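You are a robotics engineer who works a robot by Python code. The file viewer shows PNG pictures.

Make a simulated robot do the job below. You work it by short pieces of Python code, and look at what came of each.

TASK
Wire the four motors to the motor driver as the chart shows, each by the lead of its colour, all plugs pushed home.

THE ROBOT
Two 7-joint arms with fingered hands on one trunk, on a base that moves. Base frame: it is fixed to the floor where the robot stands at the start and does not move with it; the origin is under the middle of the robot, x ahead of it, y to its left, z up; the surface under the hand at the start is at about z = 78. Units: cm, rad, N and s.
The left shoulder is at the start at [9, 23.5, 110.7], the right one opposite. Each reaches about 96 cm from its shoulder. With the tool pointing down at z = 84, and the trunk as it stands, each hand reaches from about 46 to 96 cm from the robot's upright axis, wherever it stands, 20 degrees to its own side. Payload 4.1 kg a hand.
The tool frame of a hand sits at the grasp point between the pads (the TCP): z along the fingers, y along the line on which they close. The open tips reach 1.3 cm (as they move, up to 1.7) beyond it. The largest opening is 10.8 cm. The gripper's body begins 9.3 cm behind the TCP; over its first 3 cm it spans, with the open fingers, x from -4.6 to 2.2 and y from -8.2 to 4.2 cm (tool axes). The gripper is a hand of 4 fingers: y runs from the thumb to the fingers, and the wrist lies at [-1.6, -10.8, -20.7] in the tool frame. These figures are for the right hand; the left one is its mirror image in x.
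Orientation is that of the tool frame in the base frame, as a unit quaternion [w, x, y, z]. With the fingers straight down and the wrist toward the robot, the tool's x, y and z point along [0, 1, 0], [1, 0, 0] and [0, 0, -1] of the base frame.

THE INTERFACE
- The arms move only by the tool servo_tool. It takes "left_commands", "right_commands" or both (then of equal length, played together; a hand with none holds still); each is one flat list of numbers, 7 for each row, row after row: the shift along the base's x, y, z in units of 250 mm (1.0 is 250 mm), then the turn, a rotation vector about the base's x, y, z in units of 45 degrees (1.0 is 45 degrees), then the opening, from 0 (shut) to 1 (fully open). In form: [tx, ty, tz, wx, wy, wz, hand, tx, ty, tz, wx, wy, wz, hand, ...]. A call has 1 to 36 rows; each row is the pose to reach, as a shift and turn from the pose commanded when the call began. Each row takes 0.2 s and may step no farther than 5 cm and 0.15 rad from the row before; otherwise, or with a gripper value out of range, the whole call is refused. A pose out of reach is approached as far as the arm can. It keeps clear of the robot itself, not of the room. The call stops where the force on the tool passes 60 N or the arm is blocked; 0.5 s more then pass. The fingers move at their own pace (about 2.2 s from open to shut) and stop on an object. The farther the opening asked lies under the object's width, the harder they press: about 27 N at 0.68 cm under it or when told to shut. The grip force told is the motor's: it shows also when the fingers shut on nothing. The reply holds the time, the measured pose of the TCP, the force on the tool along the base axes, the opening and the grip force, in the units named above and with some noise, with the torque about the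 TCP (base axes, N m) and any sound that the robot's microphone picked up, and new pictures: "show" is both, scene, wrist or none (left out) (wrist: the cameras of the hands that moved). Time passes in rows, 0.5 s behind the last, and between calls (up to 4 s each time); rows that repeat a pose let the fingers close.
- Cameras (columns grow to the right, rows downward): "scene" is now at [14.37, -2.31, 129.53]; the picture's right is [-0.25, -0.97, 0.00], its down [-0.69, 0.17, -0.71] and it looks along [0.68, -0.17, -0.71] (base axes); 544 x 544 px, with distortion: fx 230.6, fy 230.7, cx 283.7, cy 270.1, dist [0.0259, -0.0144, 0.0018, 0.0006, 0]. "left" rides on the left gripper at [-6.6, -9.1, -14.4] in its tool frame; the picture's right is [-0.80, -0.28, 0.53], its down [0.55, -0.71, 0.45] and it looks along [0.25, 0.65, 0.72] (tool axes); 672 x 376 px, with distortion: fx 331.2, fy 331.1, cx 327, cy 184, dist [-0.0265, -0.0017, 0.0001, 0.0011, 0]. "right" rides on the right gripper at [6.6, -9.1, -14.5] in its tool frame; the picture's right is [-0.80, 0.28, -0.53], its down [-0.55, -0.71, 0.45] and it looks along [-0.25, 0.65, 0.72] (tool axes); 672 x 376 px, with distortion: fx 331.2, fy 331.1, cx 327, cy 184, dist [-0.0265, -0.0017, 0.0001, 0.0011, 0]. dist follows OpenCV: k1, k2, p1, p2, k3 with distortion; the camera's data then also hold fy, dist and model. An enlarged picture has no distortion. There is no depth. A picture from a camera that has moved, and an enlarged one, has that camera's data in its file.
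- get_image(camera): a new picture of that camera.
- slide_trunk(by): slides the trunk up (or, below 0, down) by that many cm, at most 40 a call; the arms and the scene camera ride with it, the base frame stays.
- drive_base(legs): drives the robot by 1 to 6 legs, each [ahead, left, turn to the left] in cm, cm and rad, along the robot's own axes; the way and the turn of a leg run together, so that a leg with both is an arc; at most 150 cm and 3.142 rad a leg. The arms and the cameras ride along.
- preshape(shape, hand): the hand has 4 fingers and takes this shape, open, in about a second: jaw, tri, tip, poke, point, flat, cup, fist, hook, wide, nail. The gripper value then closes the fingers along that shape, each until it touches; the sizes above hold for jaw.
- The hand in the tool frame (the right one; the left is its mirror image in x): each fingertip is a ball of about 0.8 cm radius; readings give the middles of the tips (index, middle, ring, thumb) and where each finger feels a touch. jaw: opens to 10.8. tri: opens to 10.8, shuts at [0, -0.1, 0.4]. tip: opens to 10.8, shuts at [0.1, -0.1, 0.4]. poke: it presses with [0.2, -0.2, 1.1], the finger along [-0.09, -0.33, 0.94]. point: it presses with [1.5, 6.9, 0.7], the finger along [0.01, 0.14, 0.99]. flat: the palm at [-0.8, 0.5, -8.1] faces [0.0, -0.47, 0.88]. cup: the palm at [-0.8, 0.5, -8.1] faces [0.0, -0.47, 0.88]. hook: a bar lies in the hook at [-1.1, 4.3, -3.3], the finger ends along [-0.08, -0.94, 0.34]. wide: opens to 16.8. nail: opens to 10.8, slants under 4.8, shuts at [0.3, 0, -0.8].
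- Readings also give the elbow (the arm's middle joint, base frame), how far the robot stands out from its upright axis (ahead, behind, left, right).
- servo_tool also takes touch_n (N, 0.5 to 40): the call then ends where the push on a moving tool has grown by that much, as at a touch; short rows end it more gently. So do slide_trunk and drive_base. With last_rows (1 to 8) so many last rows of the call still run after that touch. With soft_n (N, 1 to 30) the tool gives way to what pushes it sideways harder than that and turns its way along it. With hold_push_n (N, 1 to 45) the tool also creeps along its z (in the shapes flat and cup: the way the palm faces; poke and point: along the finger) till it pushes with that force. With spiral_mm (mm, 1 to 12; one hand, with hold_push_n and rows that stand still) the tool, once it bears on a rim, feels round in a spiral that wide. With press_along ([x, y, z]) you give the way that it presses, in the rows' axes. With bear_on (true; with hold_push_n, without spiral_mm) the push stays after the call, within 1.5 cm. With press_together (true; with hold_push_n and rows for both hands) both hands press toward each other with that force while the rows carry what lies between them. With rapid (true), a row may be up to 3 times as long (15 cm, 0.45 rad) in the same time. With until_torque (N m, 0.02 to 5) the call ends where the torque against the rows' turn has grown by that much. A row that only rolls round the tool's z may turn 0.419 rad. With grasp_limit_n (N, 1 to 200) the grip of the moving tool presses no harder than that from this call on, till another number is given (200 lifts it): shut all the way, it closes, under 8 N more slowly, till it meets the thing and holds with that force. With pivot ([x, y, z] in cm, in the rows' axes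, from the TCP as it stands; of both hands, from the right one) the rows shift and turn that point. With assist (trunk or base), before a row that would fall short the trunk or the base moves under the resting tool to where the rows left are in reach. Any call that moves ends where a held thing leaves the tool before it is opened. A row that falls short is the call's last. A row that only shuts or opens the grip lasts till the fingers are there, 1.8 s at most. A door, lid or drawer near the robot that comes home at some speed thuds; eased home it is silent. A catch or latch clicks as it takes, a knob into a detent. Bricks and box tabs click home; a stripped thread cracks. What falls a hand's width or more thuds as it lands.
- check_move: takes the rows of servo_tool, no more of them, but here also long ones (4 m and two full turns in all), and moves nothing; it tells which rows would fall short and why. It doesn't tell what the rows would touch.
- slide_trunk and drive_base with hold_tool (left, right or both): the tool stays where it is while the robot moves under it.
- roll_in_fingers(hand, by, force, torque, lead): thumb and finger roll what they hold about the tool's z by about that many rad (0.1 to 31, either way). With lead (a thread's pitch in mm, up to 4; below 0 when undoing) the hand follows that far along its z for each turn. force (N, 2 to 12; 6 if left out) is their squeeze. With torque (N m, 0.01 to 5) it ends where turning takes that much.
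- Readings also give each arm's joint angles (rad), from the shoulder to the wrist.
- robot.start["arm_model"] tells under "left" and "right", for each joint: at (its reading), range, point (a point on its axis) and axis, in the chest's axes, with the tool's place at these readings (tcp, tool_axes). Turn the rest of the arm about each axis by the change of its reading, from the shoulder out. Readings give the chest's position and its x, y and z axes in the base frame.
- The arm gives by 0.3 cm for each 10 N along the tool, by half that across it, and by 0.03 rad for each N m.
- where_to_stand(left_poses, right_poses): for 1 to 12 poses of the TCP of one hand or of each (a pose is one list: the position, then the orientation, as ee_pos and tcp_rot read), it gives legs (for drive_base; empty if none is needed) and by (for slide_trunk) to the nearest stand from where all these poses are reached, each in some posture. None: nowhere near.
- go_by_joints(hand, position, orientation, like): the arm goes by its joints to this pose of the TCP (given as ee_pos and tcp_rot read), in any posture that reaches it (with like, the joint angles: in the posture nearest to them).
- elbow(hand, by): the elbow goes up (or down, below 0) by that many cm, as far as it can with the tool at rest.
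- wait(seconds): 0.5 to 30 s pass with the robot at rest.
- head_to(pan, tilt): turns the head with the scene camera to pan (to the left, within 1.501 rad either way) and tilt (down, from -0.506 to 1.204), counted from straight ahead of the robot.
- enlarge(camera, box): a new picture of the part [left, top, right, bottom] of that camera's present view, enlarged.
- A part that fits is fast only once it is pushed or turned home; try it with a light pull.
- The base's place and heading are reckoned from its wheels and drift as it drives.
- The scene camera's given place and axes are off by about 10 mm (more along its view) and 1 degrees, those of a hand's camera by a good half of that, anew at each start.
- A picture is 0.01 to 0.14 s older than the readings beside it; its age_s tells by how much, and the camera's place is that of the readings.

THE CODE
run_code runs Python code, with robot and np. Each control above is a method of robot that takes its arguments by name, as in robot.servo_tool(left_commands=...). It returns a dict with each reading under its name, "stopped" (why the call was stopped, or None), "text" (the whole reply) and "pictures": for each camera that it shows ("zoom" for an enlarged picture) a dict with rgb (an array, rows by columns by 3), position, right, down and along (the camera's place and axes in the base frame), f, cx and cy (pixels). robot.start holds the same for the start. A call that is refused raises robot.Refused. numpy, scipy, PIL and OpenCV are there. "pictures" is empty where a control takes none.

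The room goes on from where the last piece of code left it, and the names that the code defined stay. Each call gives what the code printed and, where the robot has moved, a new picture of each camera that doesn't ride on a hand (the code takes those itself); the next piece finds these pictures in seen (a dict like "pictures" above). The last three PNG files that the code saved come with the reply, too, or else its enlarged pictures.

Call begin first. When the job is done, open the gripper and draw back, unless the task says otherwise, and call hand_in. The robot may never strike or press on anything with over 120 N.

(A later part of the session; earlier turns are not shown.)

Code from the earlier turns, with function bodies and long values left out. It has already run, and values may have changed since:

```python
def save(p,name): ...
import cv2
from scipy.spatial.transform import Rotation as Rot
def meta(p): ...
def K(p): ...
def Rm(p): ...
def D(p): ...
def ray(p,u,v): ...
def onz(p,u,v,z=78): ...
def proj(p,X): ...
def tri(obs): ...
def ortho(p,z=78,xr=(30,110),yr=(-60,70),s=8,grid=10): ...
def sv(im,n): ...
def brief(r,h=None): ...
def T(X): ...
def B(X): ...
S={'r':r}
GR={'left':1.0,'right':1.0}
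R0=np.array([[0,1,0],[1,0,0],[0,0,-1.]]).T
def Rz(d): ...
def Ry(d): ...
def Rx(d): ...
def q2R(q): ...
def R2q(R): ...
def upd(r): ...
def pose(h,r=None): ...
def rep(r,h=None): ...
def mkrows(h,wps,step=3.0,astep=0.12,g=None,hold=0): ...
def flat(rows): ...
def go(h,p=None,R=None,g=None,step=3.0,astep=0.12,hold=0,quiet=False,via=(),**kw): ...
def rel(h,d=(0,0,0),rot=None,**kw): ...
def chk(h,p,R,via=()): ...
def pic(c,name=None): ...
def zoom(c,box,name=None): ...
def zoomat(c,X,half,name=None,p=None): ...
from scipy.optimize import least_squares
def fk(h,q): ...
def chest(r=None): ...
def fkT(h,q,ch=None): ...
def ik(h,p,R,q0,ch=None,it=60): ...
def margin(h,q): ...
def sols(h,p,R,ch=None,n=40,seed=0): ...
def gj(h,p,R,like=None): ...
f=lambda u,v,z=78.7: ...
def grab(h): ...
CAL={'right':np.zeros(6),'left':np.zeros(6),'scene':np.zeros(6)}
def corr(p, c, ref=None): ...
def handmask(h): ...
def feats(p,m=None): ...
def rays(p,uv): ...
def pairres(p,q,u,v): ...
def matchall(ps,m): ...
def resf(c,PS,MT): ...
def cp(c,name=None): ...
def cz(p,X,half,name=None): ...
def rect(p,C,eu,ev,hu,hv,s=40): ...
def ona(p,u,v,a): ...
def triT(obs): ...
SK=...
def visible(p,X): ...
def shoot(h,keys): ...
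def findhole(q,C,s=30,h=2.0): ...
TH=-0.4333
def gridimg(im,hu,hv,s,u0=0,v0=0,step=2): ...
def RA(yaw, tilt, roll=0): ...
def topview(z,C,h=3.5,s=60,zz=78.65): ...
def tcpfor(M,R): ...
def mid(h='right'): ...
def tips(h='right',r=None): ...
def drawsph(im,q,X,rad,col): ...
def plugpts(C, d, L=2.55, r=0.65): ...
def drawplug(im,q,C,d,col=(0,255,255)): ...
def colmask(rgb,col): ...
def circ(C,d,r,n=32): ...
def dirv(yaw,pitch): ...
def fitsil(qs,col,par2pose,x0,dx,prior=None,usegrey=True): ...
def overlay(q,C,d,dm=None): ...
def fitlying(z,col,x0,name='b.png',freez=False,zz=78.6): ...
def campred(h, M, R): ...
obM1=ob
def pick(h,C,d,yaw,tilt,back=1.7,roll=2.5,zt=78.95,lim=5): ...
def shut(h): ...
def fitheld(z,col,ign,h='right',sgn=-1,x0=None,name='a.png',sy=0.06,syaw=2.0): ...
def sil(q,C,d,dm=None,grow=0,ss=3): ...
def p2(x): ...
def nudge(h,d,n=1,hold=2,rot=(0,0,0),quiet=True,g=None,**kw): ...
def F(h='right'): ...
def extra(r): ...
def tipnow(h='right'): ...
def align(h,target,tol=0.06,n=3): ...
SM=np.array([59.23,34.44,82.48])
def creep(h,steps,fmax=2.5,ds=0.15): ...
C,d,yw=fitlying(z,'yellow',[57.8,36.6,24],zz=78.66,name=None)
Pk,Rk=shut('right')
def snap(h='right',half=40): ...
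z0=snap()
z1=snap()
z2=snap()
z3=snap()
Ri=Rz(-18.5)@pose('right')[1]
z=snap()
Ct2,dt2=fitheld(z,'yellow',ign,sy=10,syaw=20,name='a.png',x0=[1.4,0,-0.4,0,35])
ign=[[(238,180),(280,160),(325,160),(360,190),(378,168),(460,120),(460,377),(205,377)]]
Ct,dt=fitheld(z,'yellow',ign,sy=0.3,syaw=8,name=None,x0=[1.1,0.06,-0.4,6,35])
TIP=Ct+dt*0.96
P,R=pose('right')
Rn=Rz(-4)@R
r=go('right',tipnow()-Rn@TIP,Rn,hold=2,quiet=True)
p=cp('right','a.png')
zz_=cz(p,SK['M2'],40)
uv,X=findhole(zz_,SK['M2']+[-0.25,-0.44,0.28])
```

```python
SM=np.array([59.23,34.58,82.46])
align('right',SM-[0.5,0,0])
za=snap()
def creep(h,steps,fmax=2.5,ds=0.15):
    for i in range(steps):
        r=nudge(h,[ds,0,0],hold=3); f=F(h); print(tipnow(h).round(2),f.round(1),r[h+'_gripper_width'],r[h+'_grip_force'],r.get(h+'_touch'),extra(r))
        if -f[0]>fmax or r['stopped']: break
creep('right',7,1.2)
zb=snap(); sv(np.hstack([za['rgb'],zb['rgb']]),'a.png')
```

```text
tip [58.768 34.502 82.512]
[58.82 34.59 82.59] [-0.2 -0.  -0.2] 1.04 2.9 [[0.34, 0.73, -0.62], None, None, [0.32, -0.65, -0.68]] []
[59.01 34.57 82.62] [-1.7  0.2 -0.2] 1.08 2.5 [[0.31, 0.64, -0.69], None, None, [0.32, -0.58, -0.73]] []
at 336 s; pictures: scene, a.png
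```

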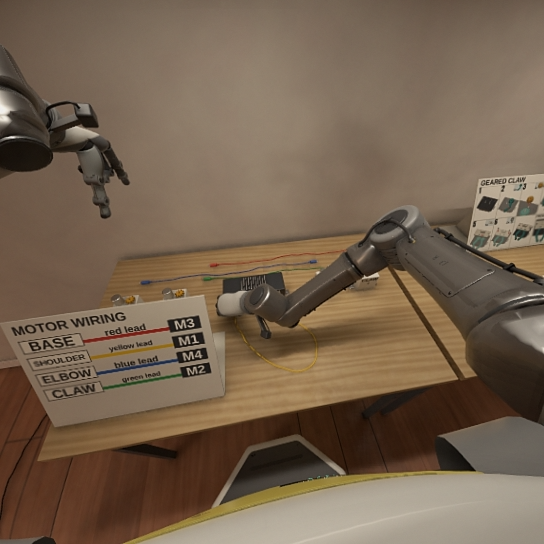

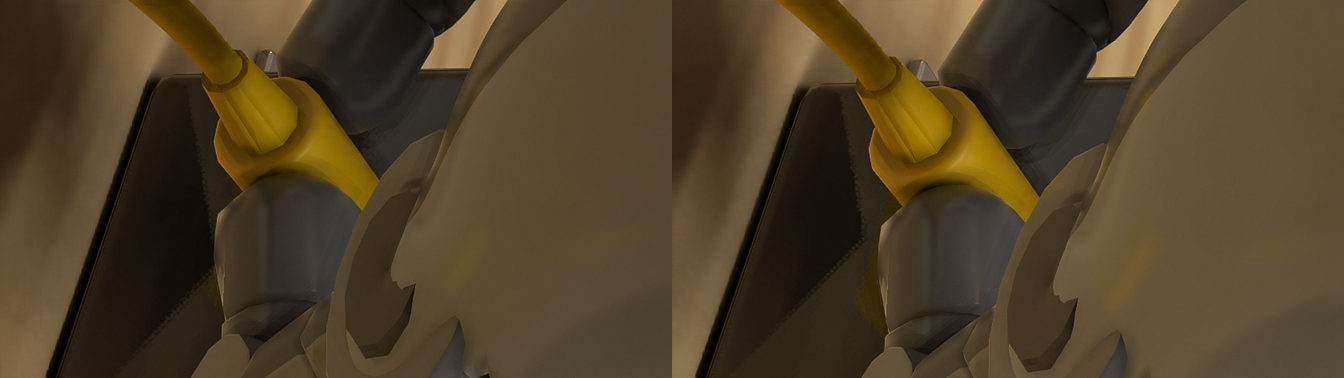

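```python
P,R=pose('right'); TIP=TIP+R.T@np.array([0.28,0.18,-0.17])
def tap(h,l,z_,a0,back=0.25,depth=0.2,verbose=True):
    t=tipnow(h); nudge(h,[a0-back-t[0],0,0],hold=0)
    for i in range(2):
        e=np.array([a0-back,l,z_])-tipnow(h)
        if np.linalg.norm(e[1:])<0.05: break
        nudge(h,e,hold=1)
    t=tipnow(h); r=nudge(h,[a0+depth-t[0],l-t[1],z_-t[2]],n=2,hold=4); f=F(h)
    print('tap',l,z_,'->',tipnow(h).round(2),f.round(1),r[h+'_gripper_width'],r[h+'_grip_force'],extra(r)); return f
f=tap('right',34.5,82.45,59.23,depth=0.12)
zb=snap(); sv(zb['rgb'],'a.png')
```

```text
tap 34.5 82.45 -> [59.22 34.44 82.47] [-1.5  0.5 -0.3] 1.08 2.7 []
at 343 s; pictures: scene, a.png
```

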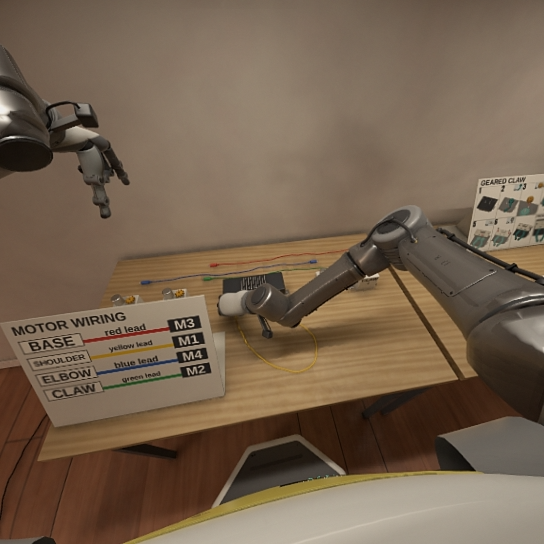

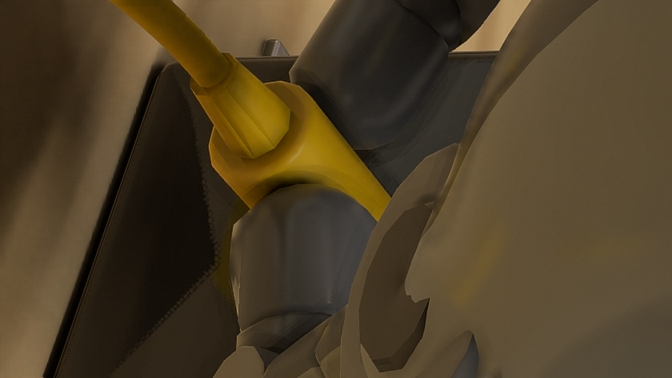

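```python
ign=[[(238,205),(280,178),(325,178),(372,212),(392,185),(470,130),(470,377),(205,377),(205,215)]]
Ct2,dt2=fitheld(zb,'yellow',ign,sy=0.3,syaw=8,name='a.png',x0=[1.1,0.06,-0.4,6,35])
def faceview(q,C,hu=4,hv=5,s=50):
    im=rect(q,C,[0,-1,0],[0,0,-1],hu,hv,s); im=np.clip(255*(im/255.)**0.6,0,255).astype(np.uint8)
    return gridimg(im,hu,hv,s,-C[1],-C[2],1)
p=cp('right'); zw=cz(p,[59.23,34,81],110)
sv(np.hstack([faceview(zw,[59.23,34.5,82]),faceview(obM1[0][0],[59.23,34.5,82]),faceview(obM1[1][0],[59.23,34.5,82])]),'b.png')
```

```text
fit [ 0.979 -0.374 -0.758  6.799 31.563] err 3.0 tip [58.775 33.968 82.922] yaw 1.2 pitch 3.5
at 345 s; pictures: a.png, b.png
```

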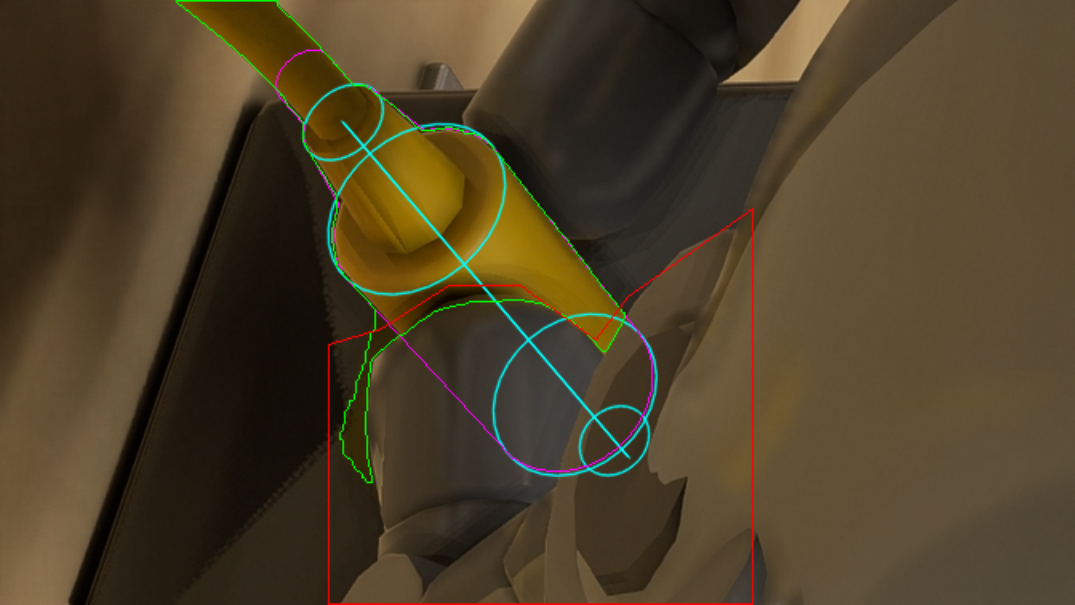

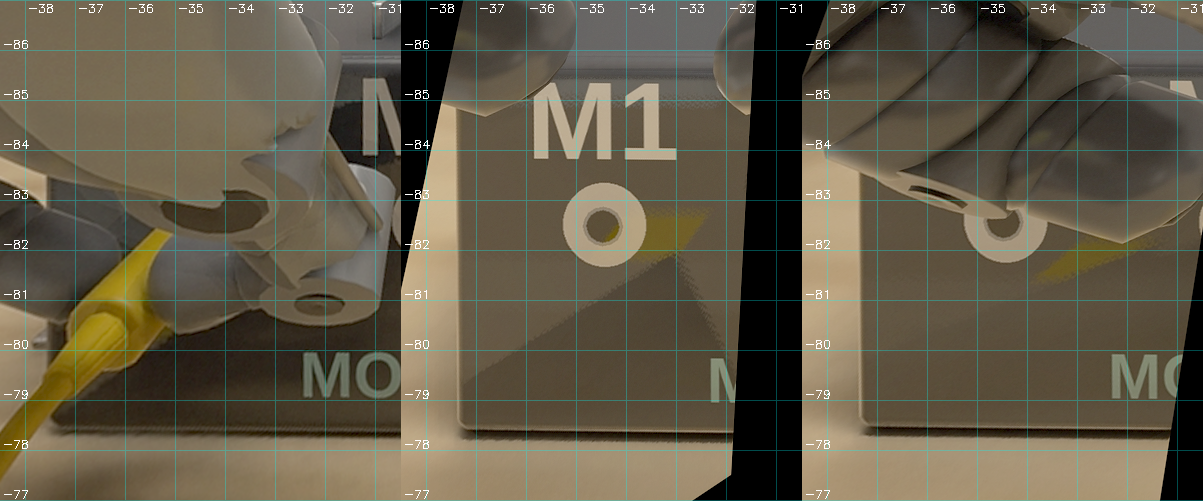

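```python
f=tap('right',34.8,82.27,59.23,depth=0.15)
if -f[0]<1.2: creep('right',6,1.8)
zb=snap(); sv(zb['rgb'],'a.png')
```

```text
STOP stopped in row 5 (right hand): the held thing left the tool; the commanded pose is now the measured one
tap 34.8 82.27 -> [59.28 34.67 82.38] [-0.2  0.4  0.1] 0.0 1.8 ['stopped in row 5 (right hand): the held thing left the tool; the commanded pose is now the measured one']
[59.46 34.7  82.34] [-0.4  0.1  0.1] 0.0 5.3 None []
[59.53 34.77 82.5 ] [-0.3 -0.2  0.4] 0.0 4.5 None []
[59.75 34.75 82.41] [ 0.2 -0.4 -0.6] 0.0 5.2 None []
[59.9  34.79 82.47] [-0.1 -0.1 -0.1] 0.0 5.0 None []
[59.99 34.68 82.4 ] [0.  0.1 0.2] 0.0 5.5 None []
[60.24 34.78 82.45] [-0.2 -0.1 -0. ] 0.0 4.7 None []
at 357 s; pictures: scene, a.png
```

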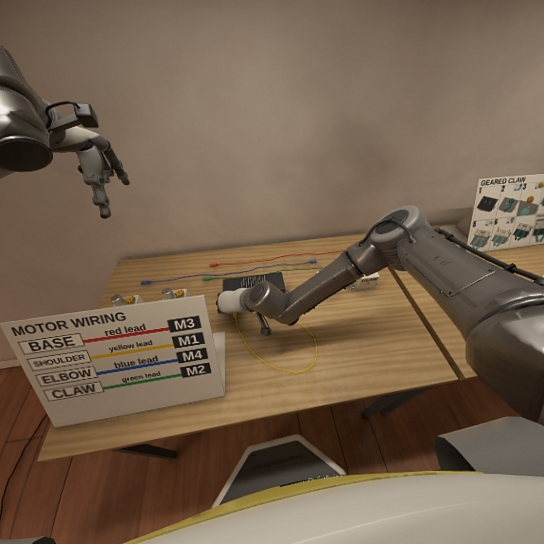

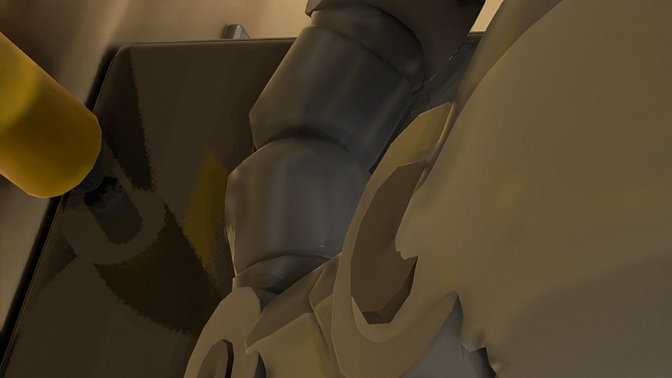

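```python
r=nudge('right',[-2,0,0.5],n=2,g=0.22,hold=3)
Rg=RA(90,20,2)
r=go('right',tcpfor([54.5,33.5,86],Rg),Rg,step=1.5,hold=2)
p=cp('right','a.png'); z=cz(p,[54.5,35,78.65],70)
sv(topview(z,[54.5,35],h=5,zz=78.6),'b.png')
```

```text
stopped: None t 361.6
  right P [55.11 33.61 85.47] ypr [ 90.7  -2.1 -20. ] F [-0.5  1.1  0.3] Tq [-0.02  0.   -0.01] w 2.52 g 0.0 elb [ 45.  -6. 124.]
  >> left_mean force: [0.3, -0.22, -0.13]
  >> right_mean force: [-0.07, 0.08, 0.27]
  >> right joints allow a turn about the tool's z of: [2.618, -2.967]
at 363 s; pictures: scene, a.png, b.png
```

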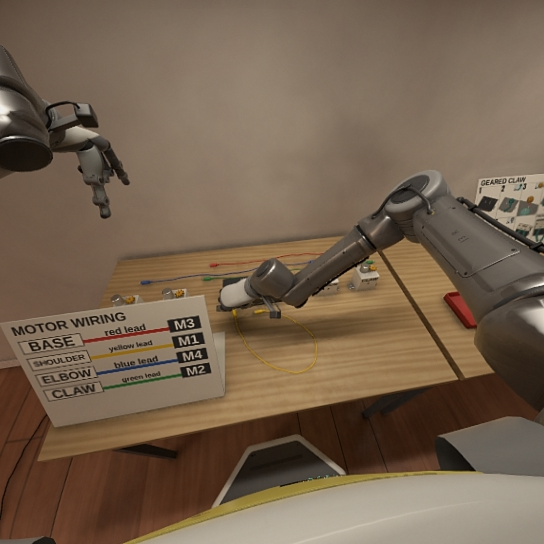

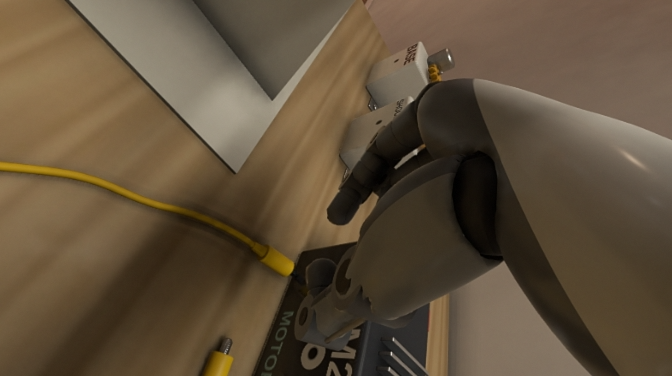

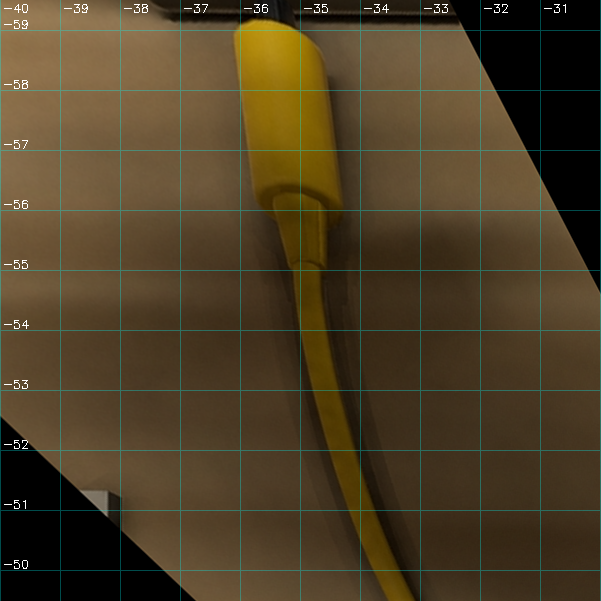

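```python
Rp=pick('right',[58.6,35.38,78.6],dirv(7,0),97,5,back=4.4,roll=2.5)
Pk,Rk=shut('right')
z0=snap(half=60)
r=nudge('right',[-1.0,0,1.5],n=3,hold=2,quiet=False); z1=snap(half=60)
r=nudge('right',[-2.5,0,2],n=3,hold=2,quiet=False); z2=snap(half=60)
r=go('right',hold=5,grasp_limit_n=12); z3=snap(half=60)
sv(np.vstack([np.hstack([z0['rgb'],z1['rgb']]),np.hstack([z2['rgb'],z3['rgb']])]),'a.png')
ps=cp('scene'); zs=cz(ps,mid(),30,'b.png')
```

```text
[54.249 34.743 80.344]
stopped: stopped in row 7 (right hand): the force on the tool changed by as much as was asked; the commanded pose now lies on the row's line, as far along as the tool got t 370.1
  right P [54.45 34.91 78.05] ypr [97.2 -2.4 -5. ] F [-0.3 -0.3  1. ] Tq [-0.04  0.01 -0.01] w 2.15 g 5.0 elb [ 46.   0. 121.]
  >> right_touch: [-, -, -, [0.6, -1.33, -0.15]]
  >> right joints allow a turn about the tool's z of: [3.142, -3.84]
  >> stopped in row 7 (right hand): the force on the tool changed by as much as was asked; the commanded pose now lies on the row's line, as far along as the tool got
[54.242 34.85  78.833] [[54.021 36.407 79.058]
 [54.481 33.161 78.935]]
stopped: None t 372.4
  right P [54.46 34.81 78.24] ypr [97.2 -2.5 -4.8] F [0.  0.7 3.5] Tq [ 0.01  0.   -0.03] w 0.0 g 4.5 elb [ 46.   0. 122.]
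  >> left_mean force: [-0.01, -0.09, 0.04]
  >> right_mean force: [0.44, 0.87, 3.67]
  >> right_touch: [[0.74, 0.46, 0.19], -, -, [0.66, -0.26, 0.05]]
  >> right joints allow a turn about the tool's z of: [3.142, -3.84]
[54.245 34.751 79.024] [[0.31, 0.83, -0.69], [-0.91, -0.37, -5.83], [-2.72, -0.75, -6.61], [0.21, -0.6, -0.77]]
stopped: None t 374.3
  right P [53.51 35.02 79.66] ypr [97.1 -2.4 -5. ] F [ 0.4 -0.1  0. ] Tq [ 0.01 -0.   -0.03] w 0.0 g 3.2 elb [ 46.  -0. 123.]
  >> left_mean force: [0.06, 0.1, -0.12]
  >> right_mean force: [-0.26, 0.18, -0.13]
  >> right joints allow a turn about the tool's z of: [2.793, -3.491]
stopped: None t 376.0
  right P [51.   34.94 81.78] ypr [97.1 -2.4 -5. ] F [-1.4 -0.2 -0.3] Tq [-0.    0.03  0.02] w 0.0 g 3.0 elb [ 46.  -2. 124.]
  >> left_mean force: [0.17, 0.29, 0.63]
  >> right_mean force: [-0.61, 0.35, -0.56]
  >> right joints allow a turn about the tool's z of: [2.967, -3.142]
stopped: None t 378.3
  right P [51.02 34.94 81.76] ypr [97.2 -2.4 -4.9] F [-0.2  0.4 -1. ] Tq [0.03 0.   0.  ] w 0.0 g 5.5 elb [ 46.  -2. 124.]
  >> left_mean force: [-0.16, -0.24, -0.07]
  >> right_mean force: [-0.07, -0.13, 0.1]
  >> right joints allow a turn about the tool's z of: [2.967, -3.142]
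at 380 s; pictures: scene, a.png, b.png
```

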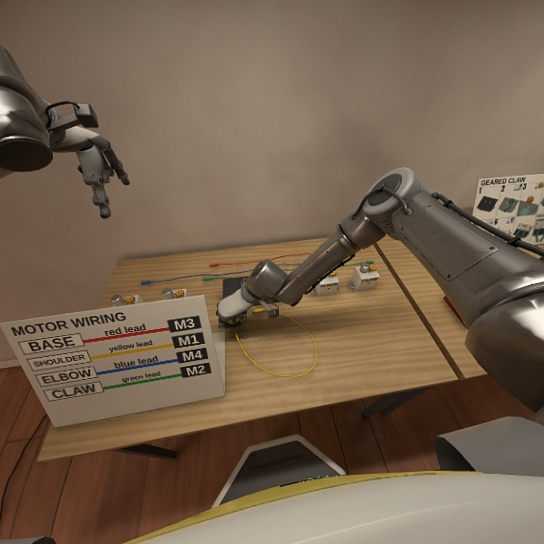

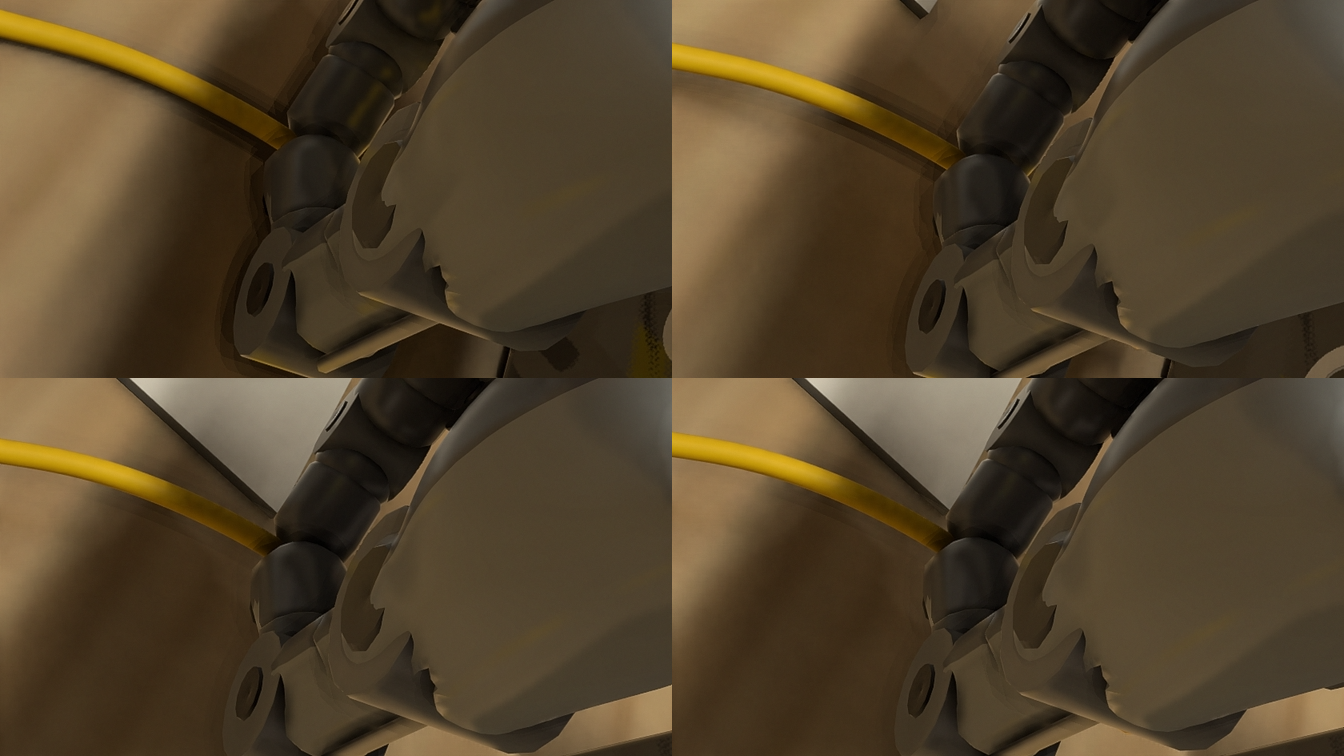

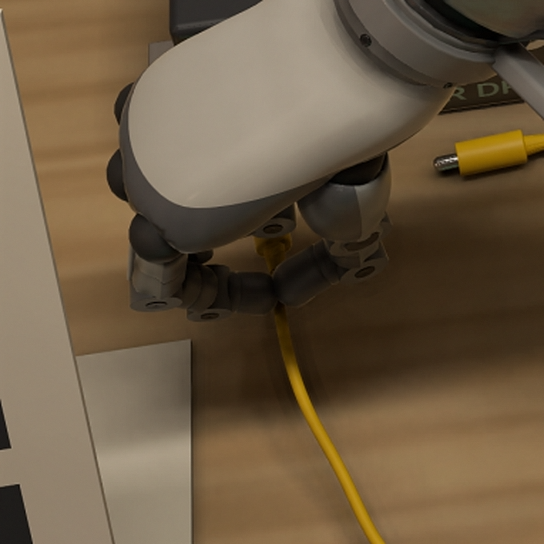

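```python
r=go('right',hold=1,grasp_limit_n=6,quiet=True)
Rg=RA(85,5,2)
r=go('right',tcpfor([45,14,86],Rg),Rg,step=1.5,via=[(tcpfor([47,28,87],Rg),Rg)],hold=1)
p=cp('right','a.png')
ps=cp('scene'); zs=cz(ps,mid(),40,'b.png')
```

```text
stopped: None t 387.4
  right P [45.02 13.96 85.19] ypr [85.5 -2.3 -4.8] F [-1.   1.2 -0.2] Tq [-0.   -0.01  0.01] w 0.0 g 3.2 elb [ 37. -23. 127.]
  >> right joints allow a turn about the tool's z of: [2.094, -4.887]
at 388 s; pictures: scene, a.png, b.png
```

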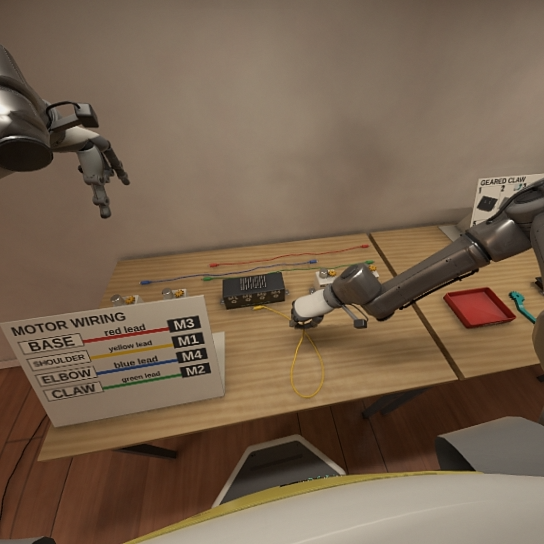

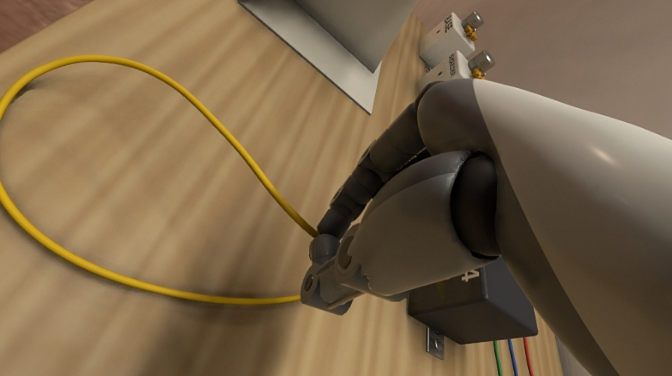

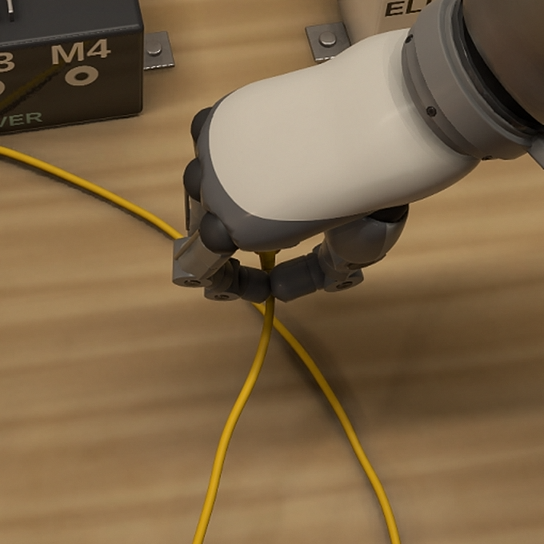

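```python
Rg=RA(80,5,2)
r=go('right',tcpfor([46,-2,82],Rg),Rg,step=1.2,quiet=True)
r=go('right',tcpfor([46,-2,78.6],Rg),Rg,step=0.4,touch_n=2.5,quiet=True); print(mid())
r=go('right',g=0.22,hold=3,quiet=True)
r=rel('right',[0,0,5],step=1.5,quiet=True)
r=go('right',[48,-22,105],RA(60,0,0),quiet=True)
r=upd(robot.preshape(shape='tri',hand='right')); GR['right']=1.0
for g in (0.5,0.25,0.12,0.25):
    r=go('right',g=g,hold=3,quiet=True,grasp_limit_n=200); print(g,r['right_gripper_width'],r['right_fingertips'])
p=cp('right','a.png')
```

```text
stopped: stopped in row 9 (right hand): the force on the tool changed by as much as was asked; the commanded pose now lies on the row's line, as far along as the tool got t 397.0
  right P [46.45 -1.88 78.27] ypr [80.  -1.8 -5.1] F [0.5 1.  2. ] Tq [0.01 0.04 0.  ] w 0.0 g 2.9 elb [ 28. -29. 124.]
  >> right_touch: [[0.65, 0.51, 0.26], -, -, -]
  >> right joints allow a turn about the tool's z of: [3.316, -4.363]
  >> stopped in row 9 (right hand): the force on the tool changed by as much as was asked; the commanded pose now lies on the row's line, as far along as the tool got
[46.231 -1.866 79.053]
0.5 5.44 [[0.92, 3.59, 0.42], [-1.03, 3.46, 0.39], [-2.7, -0.71, -5.99], [-0.28, -3.46, 0.32]]
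0.25 2.73 [[0.81, 2.11, 0.42], [-0.92, 1.97, 0.49], [-2.7, -0.71, -5.99], [-0.06, -2.25, 0.29]]
0.12 1.32 [[1.06, 1.35, 0.47], [-0.84, 1.44, 0.34], [-2.7, -0.71, -5.99], [-0.03, -1.55, 0.31]]
0.25 2.63 [[1.01, 2.05, 0.35], [-0.9, 2.13, 0.4], [-2.64, -0.68, -5.97], [-0.16, -2.2, 0.29]]
at 412 s; pictures: scene, a.png
```

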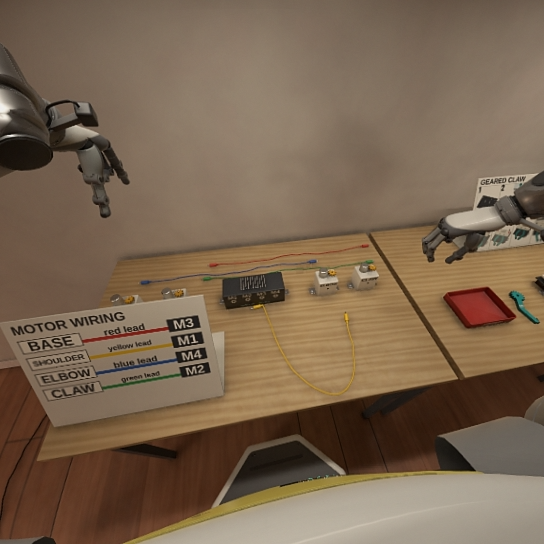

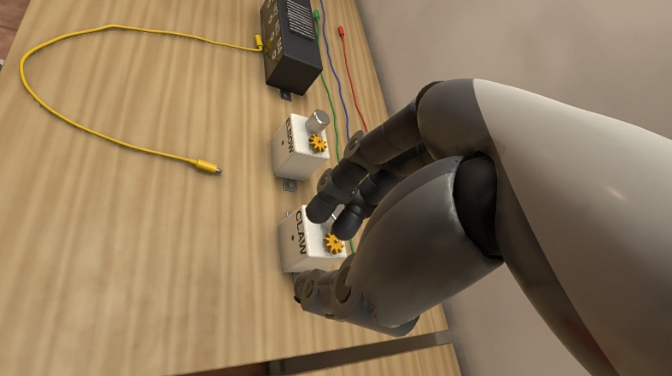

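```python
def base(r=None):
    r=r or S['r']; x,y,h=r['robot x, y, heading']; t=T([x,y,0]); return np.array([t[0],t[1],h-TH])
def drive(a,l,hd=0.0,**kw):
    b=base(); d=np.array([a-b[0],l-b[1]]); c,s=np.cos(b[2]),np.sin(b[2]); legs=[[float(c*d[0]+s*d[1]),float(-s*d[0]+c*d[1]),0.0]]
    if abs(hd-b[2])>0.03: legs.append([0,0,float(hd-b[2])])
    r=upd(robot.drive_base(legs=legs,**kw)); rep(r); print('base',base()); return r
print(base())
r=drive(-2,6)
r=upd(robot.head_to(pan=0.0,tilt=0.9))
def RL(yaw,tilt,roll=0): return RA(yaw,-tilt,roll)   # left hand: tilt>0 ring side up
print(S['r']['left_joint angles'])
chk('left',[50,15,105],RL(-45,0))
for q in sols('left',[43,-3,79],RL(-105,5))[:8]: print(q,round(margin('left',q),2),fkT('left',q)[2][3])
```

```text
[-0.997 27.139  0.025]
stopped: None t 416.2
  left P [ 60.55  30.72 123.02] ypr [1.4 0.1 0.1] F [ 0.5 -0.2 -1.1] Tq [ 0.   -0.01  0.01] w 10.15 g 0.1 elb [ 33.  58. 129.]
  right P [ 46.88 -43.05 105.01] ypr [59.8 -0.3 -0.1] F [-0.3 -0.6  0.2] Tq [-0.03  0.03  0.02] w 2.63 g 0.0 elb [ 12. -54. 141.]
base [-1.996  6.624  0.03 ]
[1.157, 1.1, -0.71, 2.161, 1.103, -1.674, 1.161]
every row is in reach
left fingertips at the last pose, as now bent (base frame): [[53.7, -13.0, 104.8], [52.4, -6.5, 110.0], [53.9, -5.6, 111.0], [50.2, -1.3, 104.8]]
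[ 0.786  0.363 -1.182  1.4   -1.811  0.901  2.186] 0.76 [ 33.938  38.251 104.412]
[ 0.794  0.396 -1.336  1.789  1.029 -0.894 -0.455] 0.72 [ 33.816  39.368 104.654]
[ 1.225  0.392 -1.858  1.409 -1.208  0.36   2.134] 0.71 [ 42.344  35.491 117.381]
[ 0.616  0.274 -0.921  1.409 -1.997  1.11   2.101] 0.68 [29.311 36.494 99.672]
[ 0.566  0.238 -0.842  1.412 -2.057  1.173  2.067] 0.64 [27.806 35.573 98.38 ]
[ 0.531  0.209 -0.786  1.415 -2.101  1.218  2.04 ] 0.61 [26.706 34.799 97.513]
[ 0.405  0.078 -0.568  1.432 -2.282  1.388  1.917] 0.48 [22.423 30.953 94.791]
[ 0.355  0.05  -0.766  1.737  0.753 -1.45  -0.887] 0.45 [20.198 29.631 93.789]
at 418 s; pictures: scene
```

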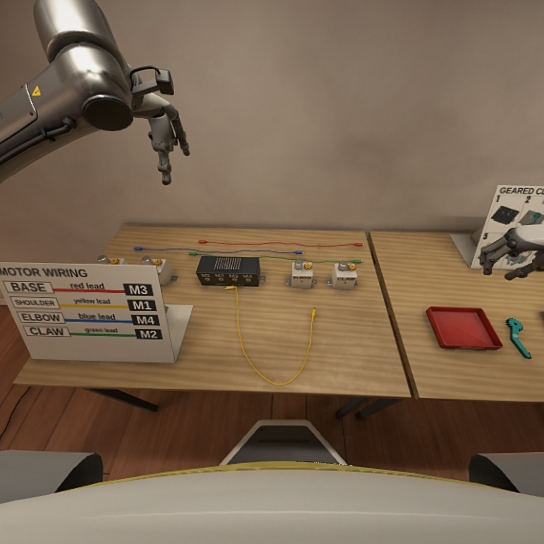

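```python
aa,ll=np.meshgrid(np.linspace(0,1,20),np.linspace(38,83,31))
CH=np.stack([32.5+15.3*aa.ravel(),ll.ravel(),78+26.8*aa.ravel()],1)
def segd(p,q,X):
    d=q-p; t=np.clip((X-p)@d/(d@d),0,1); return float(np.min(np.linalg.norm(X-p-t[:,None]*d,axis=1)))
def clearq(h,q,ch=None):
    p,R,pts=fkT(h,q,ch); s=1 if h=='right' else -1
    cam=p+R@np.array([7*s,-9.8,-15.8])
    return dict(upper=segd(pts[2],pts[3],CH)-7.5,fore=segd(pts[3],pts[5],CH)-7.5,cam=segd(cam,cam+1e-3,CH)-2.2,hand=segd(p+R@np.array([-1.3*s,0,-8]),pts[5],CH)-4.5)
def clear(h): return {k:round(v,1) for k,v in clearq(h,S['r'][h+'_joint angles']).items()}
def elb(h,by):
    r=upd(robot.elbow(hand=h,by=by)); print('elbow',T(r[h+'_elbow']).round(0),np.round(r[h+'_joint angles'],2),clear(h),extra(r)); return r
def sgo(h,p,R=None,chunk=10,achunk=30,minc=5,step=2.5,astep=0.1,raise_=True,**kw):
    p0,Ra=pose(h); R=Ra if R is None else R; p=np.array(p,float)
    rv=Rot.from_matrix(R@Ra.T).as_rotvec(); n=max(1,int(np.ceil(max(np.linalg.norm(p-p0)/chunk,np.degrees(np.linalg.norm(rv))/achunk))))
    for i in range(1,n+1):
        r=go(h,p0+(p-p0)*i/n,Rot.from_rotvec(rv*i/n).as_matrix()@Ra,step=step,astep=astep,quiet=True,**kw)
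        if r['stopped']: return r
        c=clear(h)
        if min(c['upper'],c['fore'])<minc and raise_:
            print('low clearance',c); elb(h,8); c=clear(h)
            if min(c['upper'],c['fore'])<minc-3: print('HALT',c); r['halt']=True; rep(r,h); return r
    P,Rn=pose(h); print(h,P.round(2),Rot.from_matrix(Rn@R0.T).as_euler('ZYX',degrees=True).round(1),'elb',T(r[h+'_elbow']).round(0),'q',np.round(r[h+'_joint angles'],2),clear(h),extra(r)); return r
r=upd(robot.slide_trunk(by=4)); print(chest()[0],r['trunk travel left (down, up)'])
r=go('left',g=0.25,hold=1,quiet=True)
r=sgo('left',[54,18,106],RL(-30,0))
elb('left',10)
p=cp('left','a.png')
```

```text
[ -1.494   6.349 133.12 ] [-83.7, 10.3]
left [ 54.11  17.91 106.02] [-30.   -0.4  -0.1] elb [ 31.  55. 119.] q [ 0.83  0.88 -0.97  2.29  0.7  -1.32  0.91] {'upper': 14.3, 'fore': 13.0, 'cam': 25.6, 'hand': 17.4} []
elbow [ 34.  57. 130.] [ 1.13  1.04 -1.38  2.29  0.67 -1.07  1.16] {'upper': 21.2, 'fore': 16.5, 'cam': 25.7, 'hand': 17.4} []
at 429 s; pictures: scene, a.png
```

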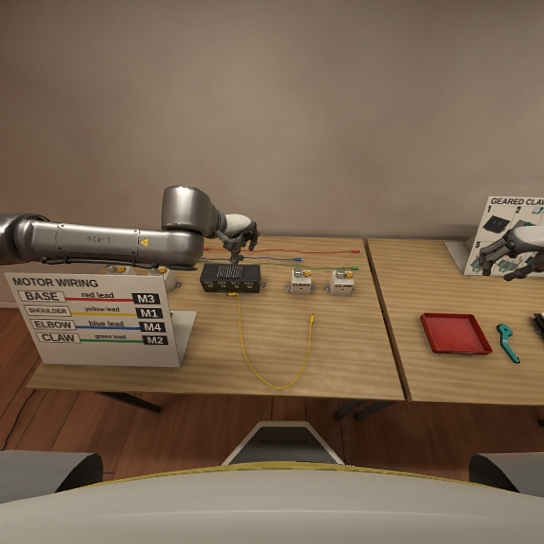

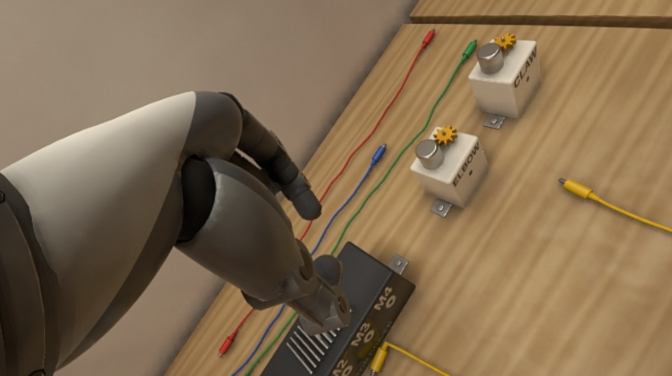

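```python
PSL=[]
for P,R in [([54,10,100],RL(-10,0)),([56,4,97],RL(-30,0)),([58,8,98],RL(-60,0)),([60,8,98],RL(-90,0)),([58,8,97],RL(-80,25)),([58,4,96],RL(-50,30)),([54,4,99],RL(-30,20,-15)),([56,10,102],RL(-40,-15,15)),([52,6,96],RL(-20,10,15)),([52,0,94],RL(-45,10,0)),([52,14,96],RL(-45,10,0))]:
    r=sgo('left',P,R); 
    if r['stopped'] or r.get('halt'): break
    upd(robot.wait(seconds=0.5)); PSL.append(pic('left'))
mL=np.full((376,672),255,np.uint8); cv2.fillPoly(mL,[np.array([[0,140],[190,80],[240,85],[300,140],[335,205],[350,260],[365,330],[330,376],[0,376]])],0)
def handmask(h):
    if h=='left': return mL
    m=np.full((376,672),255,np.uint8)
    cv2.fillPoly(m,[np.array([[672,100],[480,65],[410,70],[400,95],[335,150],[300,215],[280,290],[285,376],[672,376]])],0); return m
MTL=matchall(PSL,mL); print(len(MTL),sum(len(m[2]) for m in MTL))
print(np.median(np.abs(resf(np.zeros(6),PSL,MTL))))
o=least_squares(resf,np.zeros(6),args=(PSL,MTL),loss='cauchy',f_scale=0.5,x_scale=[.01]*3+[.5]*3); print(o.x,np.median(np.abs(o.fun)))
CAL['left']=o.x.copy()
Q=[corr(p,o.x) for p in PSL]; X=np.vstack([pairres(Q[i],Q[j],u,v)[1] for i,j,u,v in MTL])
print(np.histogram(X[:,2],bins=np.arange(76,80,0.25)))
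```

```text
left [ 54.05  10.18 100.17] [-10.1  -0.1  -0.1] elb [ 38.  48. 122.] q [ 1.08  0.71 -1.43  2.17  0.47 -1.44  1.57] {'upper': 11.9, 'fore': 11.0, 'cam': 32.8, 'hand': 22.4} []
left [56.07  3.97 96.94] [-29.9   0.3   0.2] elb [ 40.  44. 122.] q [ 1.12  0.61 -1.49  1.98  0.51 -1.13  1.28] {'upper': 11.1, 'fore': 9.7, 'cam': 34.2, 'hand': 25.8} []
left [57.95  8.   97.91] [-60.   -0.5  -0.1] elb [ 40.  49. 129.] q [ 1.28  0.78 -1.61  1.93  0.9  -0.62  0.64] {'upper': 18.0, 'fore': 12.1, 'cam': 24.4, 'hand': 20.3} []
left [59.86  8.09 98.02] [-90.2   0.    0.2] elb [ 42.  44. 133.] q [ 1.43  0.71 -1.61  1.68  1.87 -0.61 -0.57] {'upper': 21.4, 'fore': 15.2, 'cam': 20.6, 'hand': 22.9} []
left [57.92  8.   97.2 ] [-80.    0.2  24.9] elb [ 39.  49. 126.] q [ 1.18  0.77 -1.61  2.    0.48 -0.69  0.4 ] {'upper': 15.1, 'fore': 10.1, 'cam': 21.2, 'hand': 19.4} []
left [58.06  3.93 96.08] [-50.2   0.3  30.2] elb [ 40.  40. 118.] q [ 1.07  0.49 -1.52  1.91  0.23 -1.3   0.8 ] {'upper': 8.1, 'fore': 7.6, 'cam': 33.9, 'hand': 28.7} []
left [53.93  3.99 99.1 ] [-24.9  14.   20.3] elb [ 41.  35. 118.] q [ 1.11  0.36 -1.32  1.89  0.64 -1.74  1.03] {'upper': 8.0, 'fore': 8.0, 'cam': 41.2, 'hand': 32.4} []
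left [ 55.99  10.16 101.93] [-36.  -14.6 -15.4] elb [ 30.  54. 114.] q [ 0.71  0.8  -1.02  2.12  0.6  -0.81  0.85] {'upper': 13.2, 'fore': 6.7, 'cam': 22.9, 'hand': 14.3} []
left [52.03  5.97 96.12] [-23.2 -14.8  10.8] elb [ 29.  42. 105.] q [ 0.63  0.44 -1.25  2.07 -0.16 -1.47  1.05] {'upper': 9.2, 'fore': 8.9, 'cam': 35.4, 'hand': 25.7} []
left [51.92  0.03 93.9 ] [-44.7   0.3  10.2] elb [ 35.  39. 110.] q [ 0.83  0.39 -1.28  1.96  0.32 -1.34  0.78] {'upper': 6.2, 'fore': 5.9, 'cam': 37.2, 'hand': 29.4} []
left [52.06 14.   95.9 ] [-45.3  -0.1   9.9] elb [ 30.  52. 113.] q [ 0.74  0.75 -1.18  2.18  0.42 -1.21  0.68] {'upper': 11.9, 'fore': 7.9, 'cam': 24.2, 'hand': 16.9} []
51 1474
1.2071744558557216
[ 0.002 -0.     0.006  0.158  0.336 -1.51 ] 0.4935177496474771
(array([ 7, 23,  9, 15, 35, 46, 74, 78, 91, 91, 55, 42, 45, 29, 19]), array([76.  , 76.25, 76.5 , 76.75, 77.  , 77.25, 77.5 , 77.75, 78.  , 78.25, 78.5 , 78.75, 79.  , 79.25, 79.5 , 79.75]))
at 455 s; pictures: scene
```

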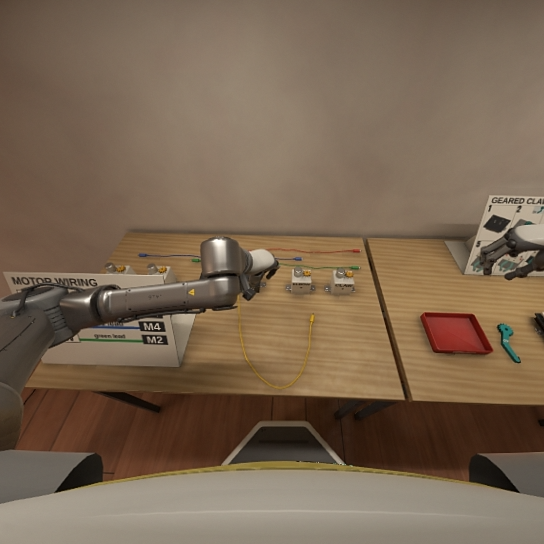

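```python
MIDS={'right':np.array([0.0,0,0.36]),'left':np.array([-0.15,0,-0.8])}
def tcpfor(M,R,h='right'): return np.array(M,float)-R@MIDS[h]
def mid(h='right'):
    P,R=pose(h); return P+R@MIDS[h]
elb('left',12)
Rg=RL(-100,10,2)
r=sgo('left',tcpfor([46,-6,88],Rg,'left'),Rg)
upd(robot.wait(seconds=0.5))
p=cp('left','a.png'); im=p['rgb'].copy()
for i in (0,3): drawsph(im,p,tips('left')[i],0.8,(255,0,0))
sv(im,'a.png')
z=cz(p,[46,-4,78.4],100)
sv(topview(z,[46,-4],h=8,s=40,zz=78.4),'b.png')
```

```text
elbow [ 37.  53. 126.] [ 1.13  0.88 -1.66  2.18  0.34 -0.98  1.11] {'upper': 16.5, 'fore': 10.6, 'cam': 24.2, 'hand': 17.0} []
left [46.14 -6.01 87.25] [-100.7   -2.    10. ] elb [ 43.  35. 126.] q [ 1.35  0.4  -1.97  1.77  0.58 -0.28  0.5 ] {'upper': 14.2, 'fore': 12.4, 'cam': 30.5, 'hand': 28.0} []
at 461 s; pictures: scene, a.png, b.png
```

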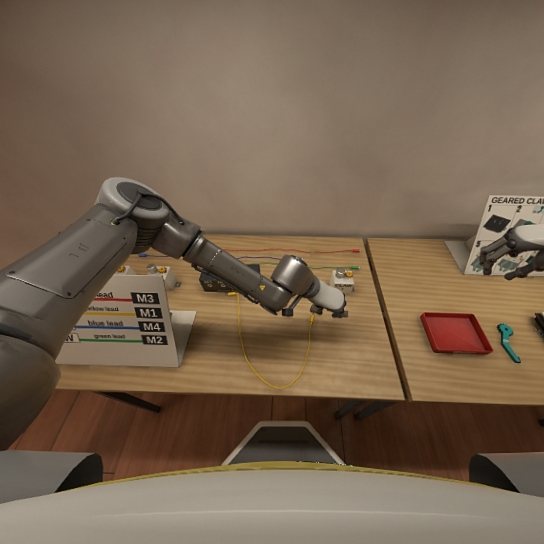

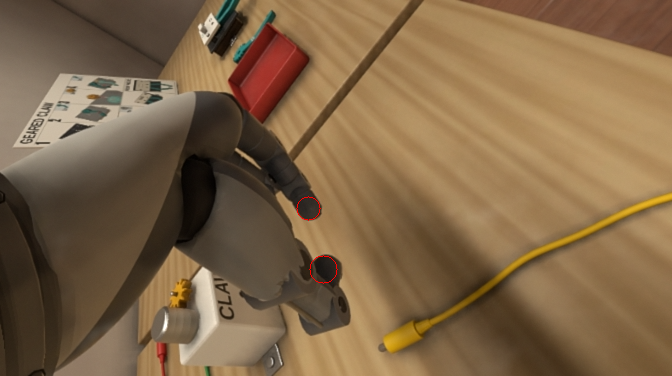

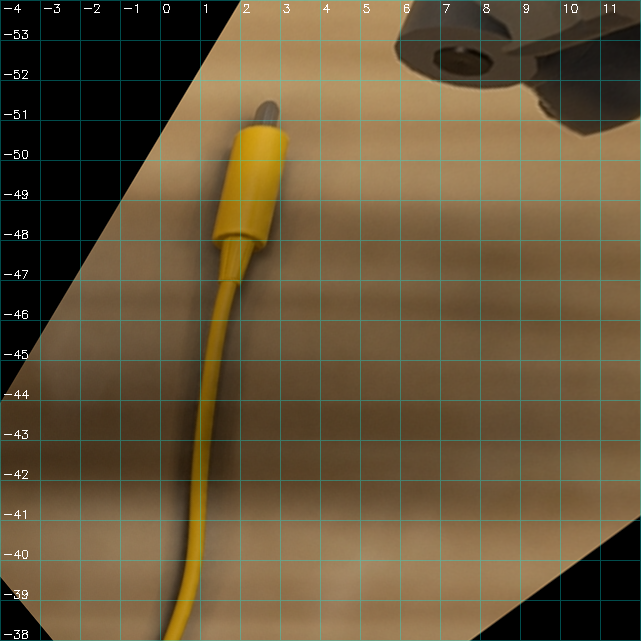

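```python
def pickcable(h,M,yaw,tilt=2,roll=2.0,zt=78.95):
    Rg=RA(yaw,tilt,roll) if h=='right' else RL(yaw,tilt,roll)
    r=go(h,tcpfor([M[0],M[1],82],Rg,h),Rg,step=1.5,astep=0.08,g=0.18,touch_n=5,quiet=True)
    r=go(h,tcpfor([M[0],M[1],80.2],Rg,h),Rg,step=0.6,touch_n=4,quiet=True)
    r=go(h,tcpfor([M[0],M[1],zt-0.7],Rg,h),Rg,step=0.3,touch_n=3,quiet=True); print(mid(h),tips(h)[[0,3]],clear(h))
    r=go(h,g=0.0,hold=6,grasp_limit_n=5,hold_push_n=3,press_along=[0,0,-1]); print(mid(h),r[h+'_fingertips'])
pickcable('left',[42.2,-1.0],-94)
z0=snap('left',60)
r=nudge('left',[0,0,3],n=4,hold=2,quiet=False); z1=snap('left',60)
sv(np.hstack([z0['rgb'],z1['rgb']]),'a.png')
p=cp('right'); zr=cz(p,[47,-2,80],50,'b.png')
```

```text
stopped: stopped in row 7 (left hand): the force on the tool changed by as much as was asked; the commanded pose now lies on the row's line, as far along as the tool got t 468.0
  left P [42.39 -1.13 78.04] ypr [-94.3  -2.1   2.1] F [-0.3 -0.6  0.6] Tq [-0.   -0.01  0.01] w 1.98 g 0.0 elb [ 40.  38. 118.]
  >> left_touch: [-, -, -, [-0.54, -1.42, 0.0]]
  >> left joints allow a turn about the tool's z of: [2.793, -2.269]
  >> stopped in row 7 (left hand): the force on the tool changed by as much as was asked; the commanded pose now lies on the row's line, as far along as the tool got
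[42.218 -1.093 78.834] [[41.977 -2.849 78.883]
 [42.402  0.763 78.918]] {'upper': 7.8, 'fore': 5.2, 'cam': 26.5, 'hand': 23.2}
stopped: None t 470.5
  left P [42.38 -1.23 78.06] ypr [-94.2  -2.2   2. ] F [ 0.5 -1.2  5.4] Tq [-0.02  0.01  0.04] w 0.01 g 5.0 elb [ 40.  38. 118.]
  >> left_mean force: [-0.29, -1.11, 3.49]
  >> left_touch: [[-0.71, 0.33, 0.23], -, -, [-0.74, -0.24, 0.15]]
  >> right_mean force: [0.23, 0.16, 0.16]
  >> left joints allow a turn about the tool's z of: [2.793, -2.269]
[42.208 -1.185 78.854] [[-0.27, 0.52, -0.72], [0.95, -0.3, -6.15], [2.77, -0.59, -6.97], [-0.22, -0.7, -0.81]]
stopped: None t 471.8
  left P [42.19 -0.99 81.  ] ypr [-94.1  -2.    1.7] F [ 0.6 -0.4 -0.9] Tq [0.01 0.   0.01] w 0.01 g 5.3 elb [ 41.  39. 121.]
  >> left_mean force: [-0.01, 0.02, -0.31]
  >> right_mean force: [-0.11, 0.05, 0.26]
  >> left joints allow a turn about the tool's z of: [2.618, -2.269]
at 472 s; pictures: scene, a.png, b.png
```

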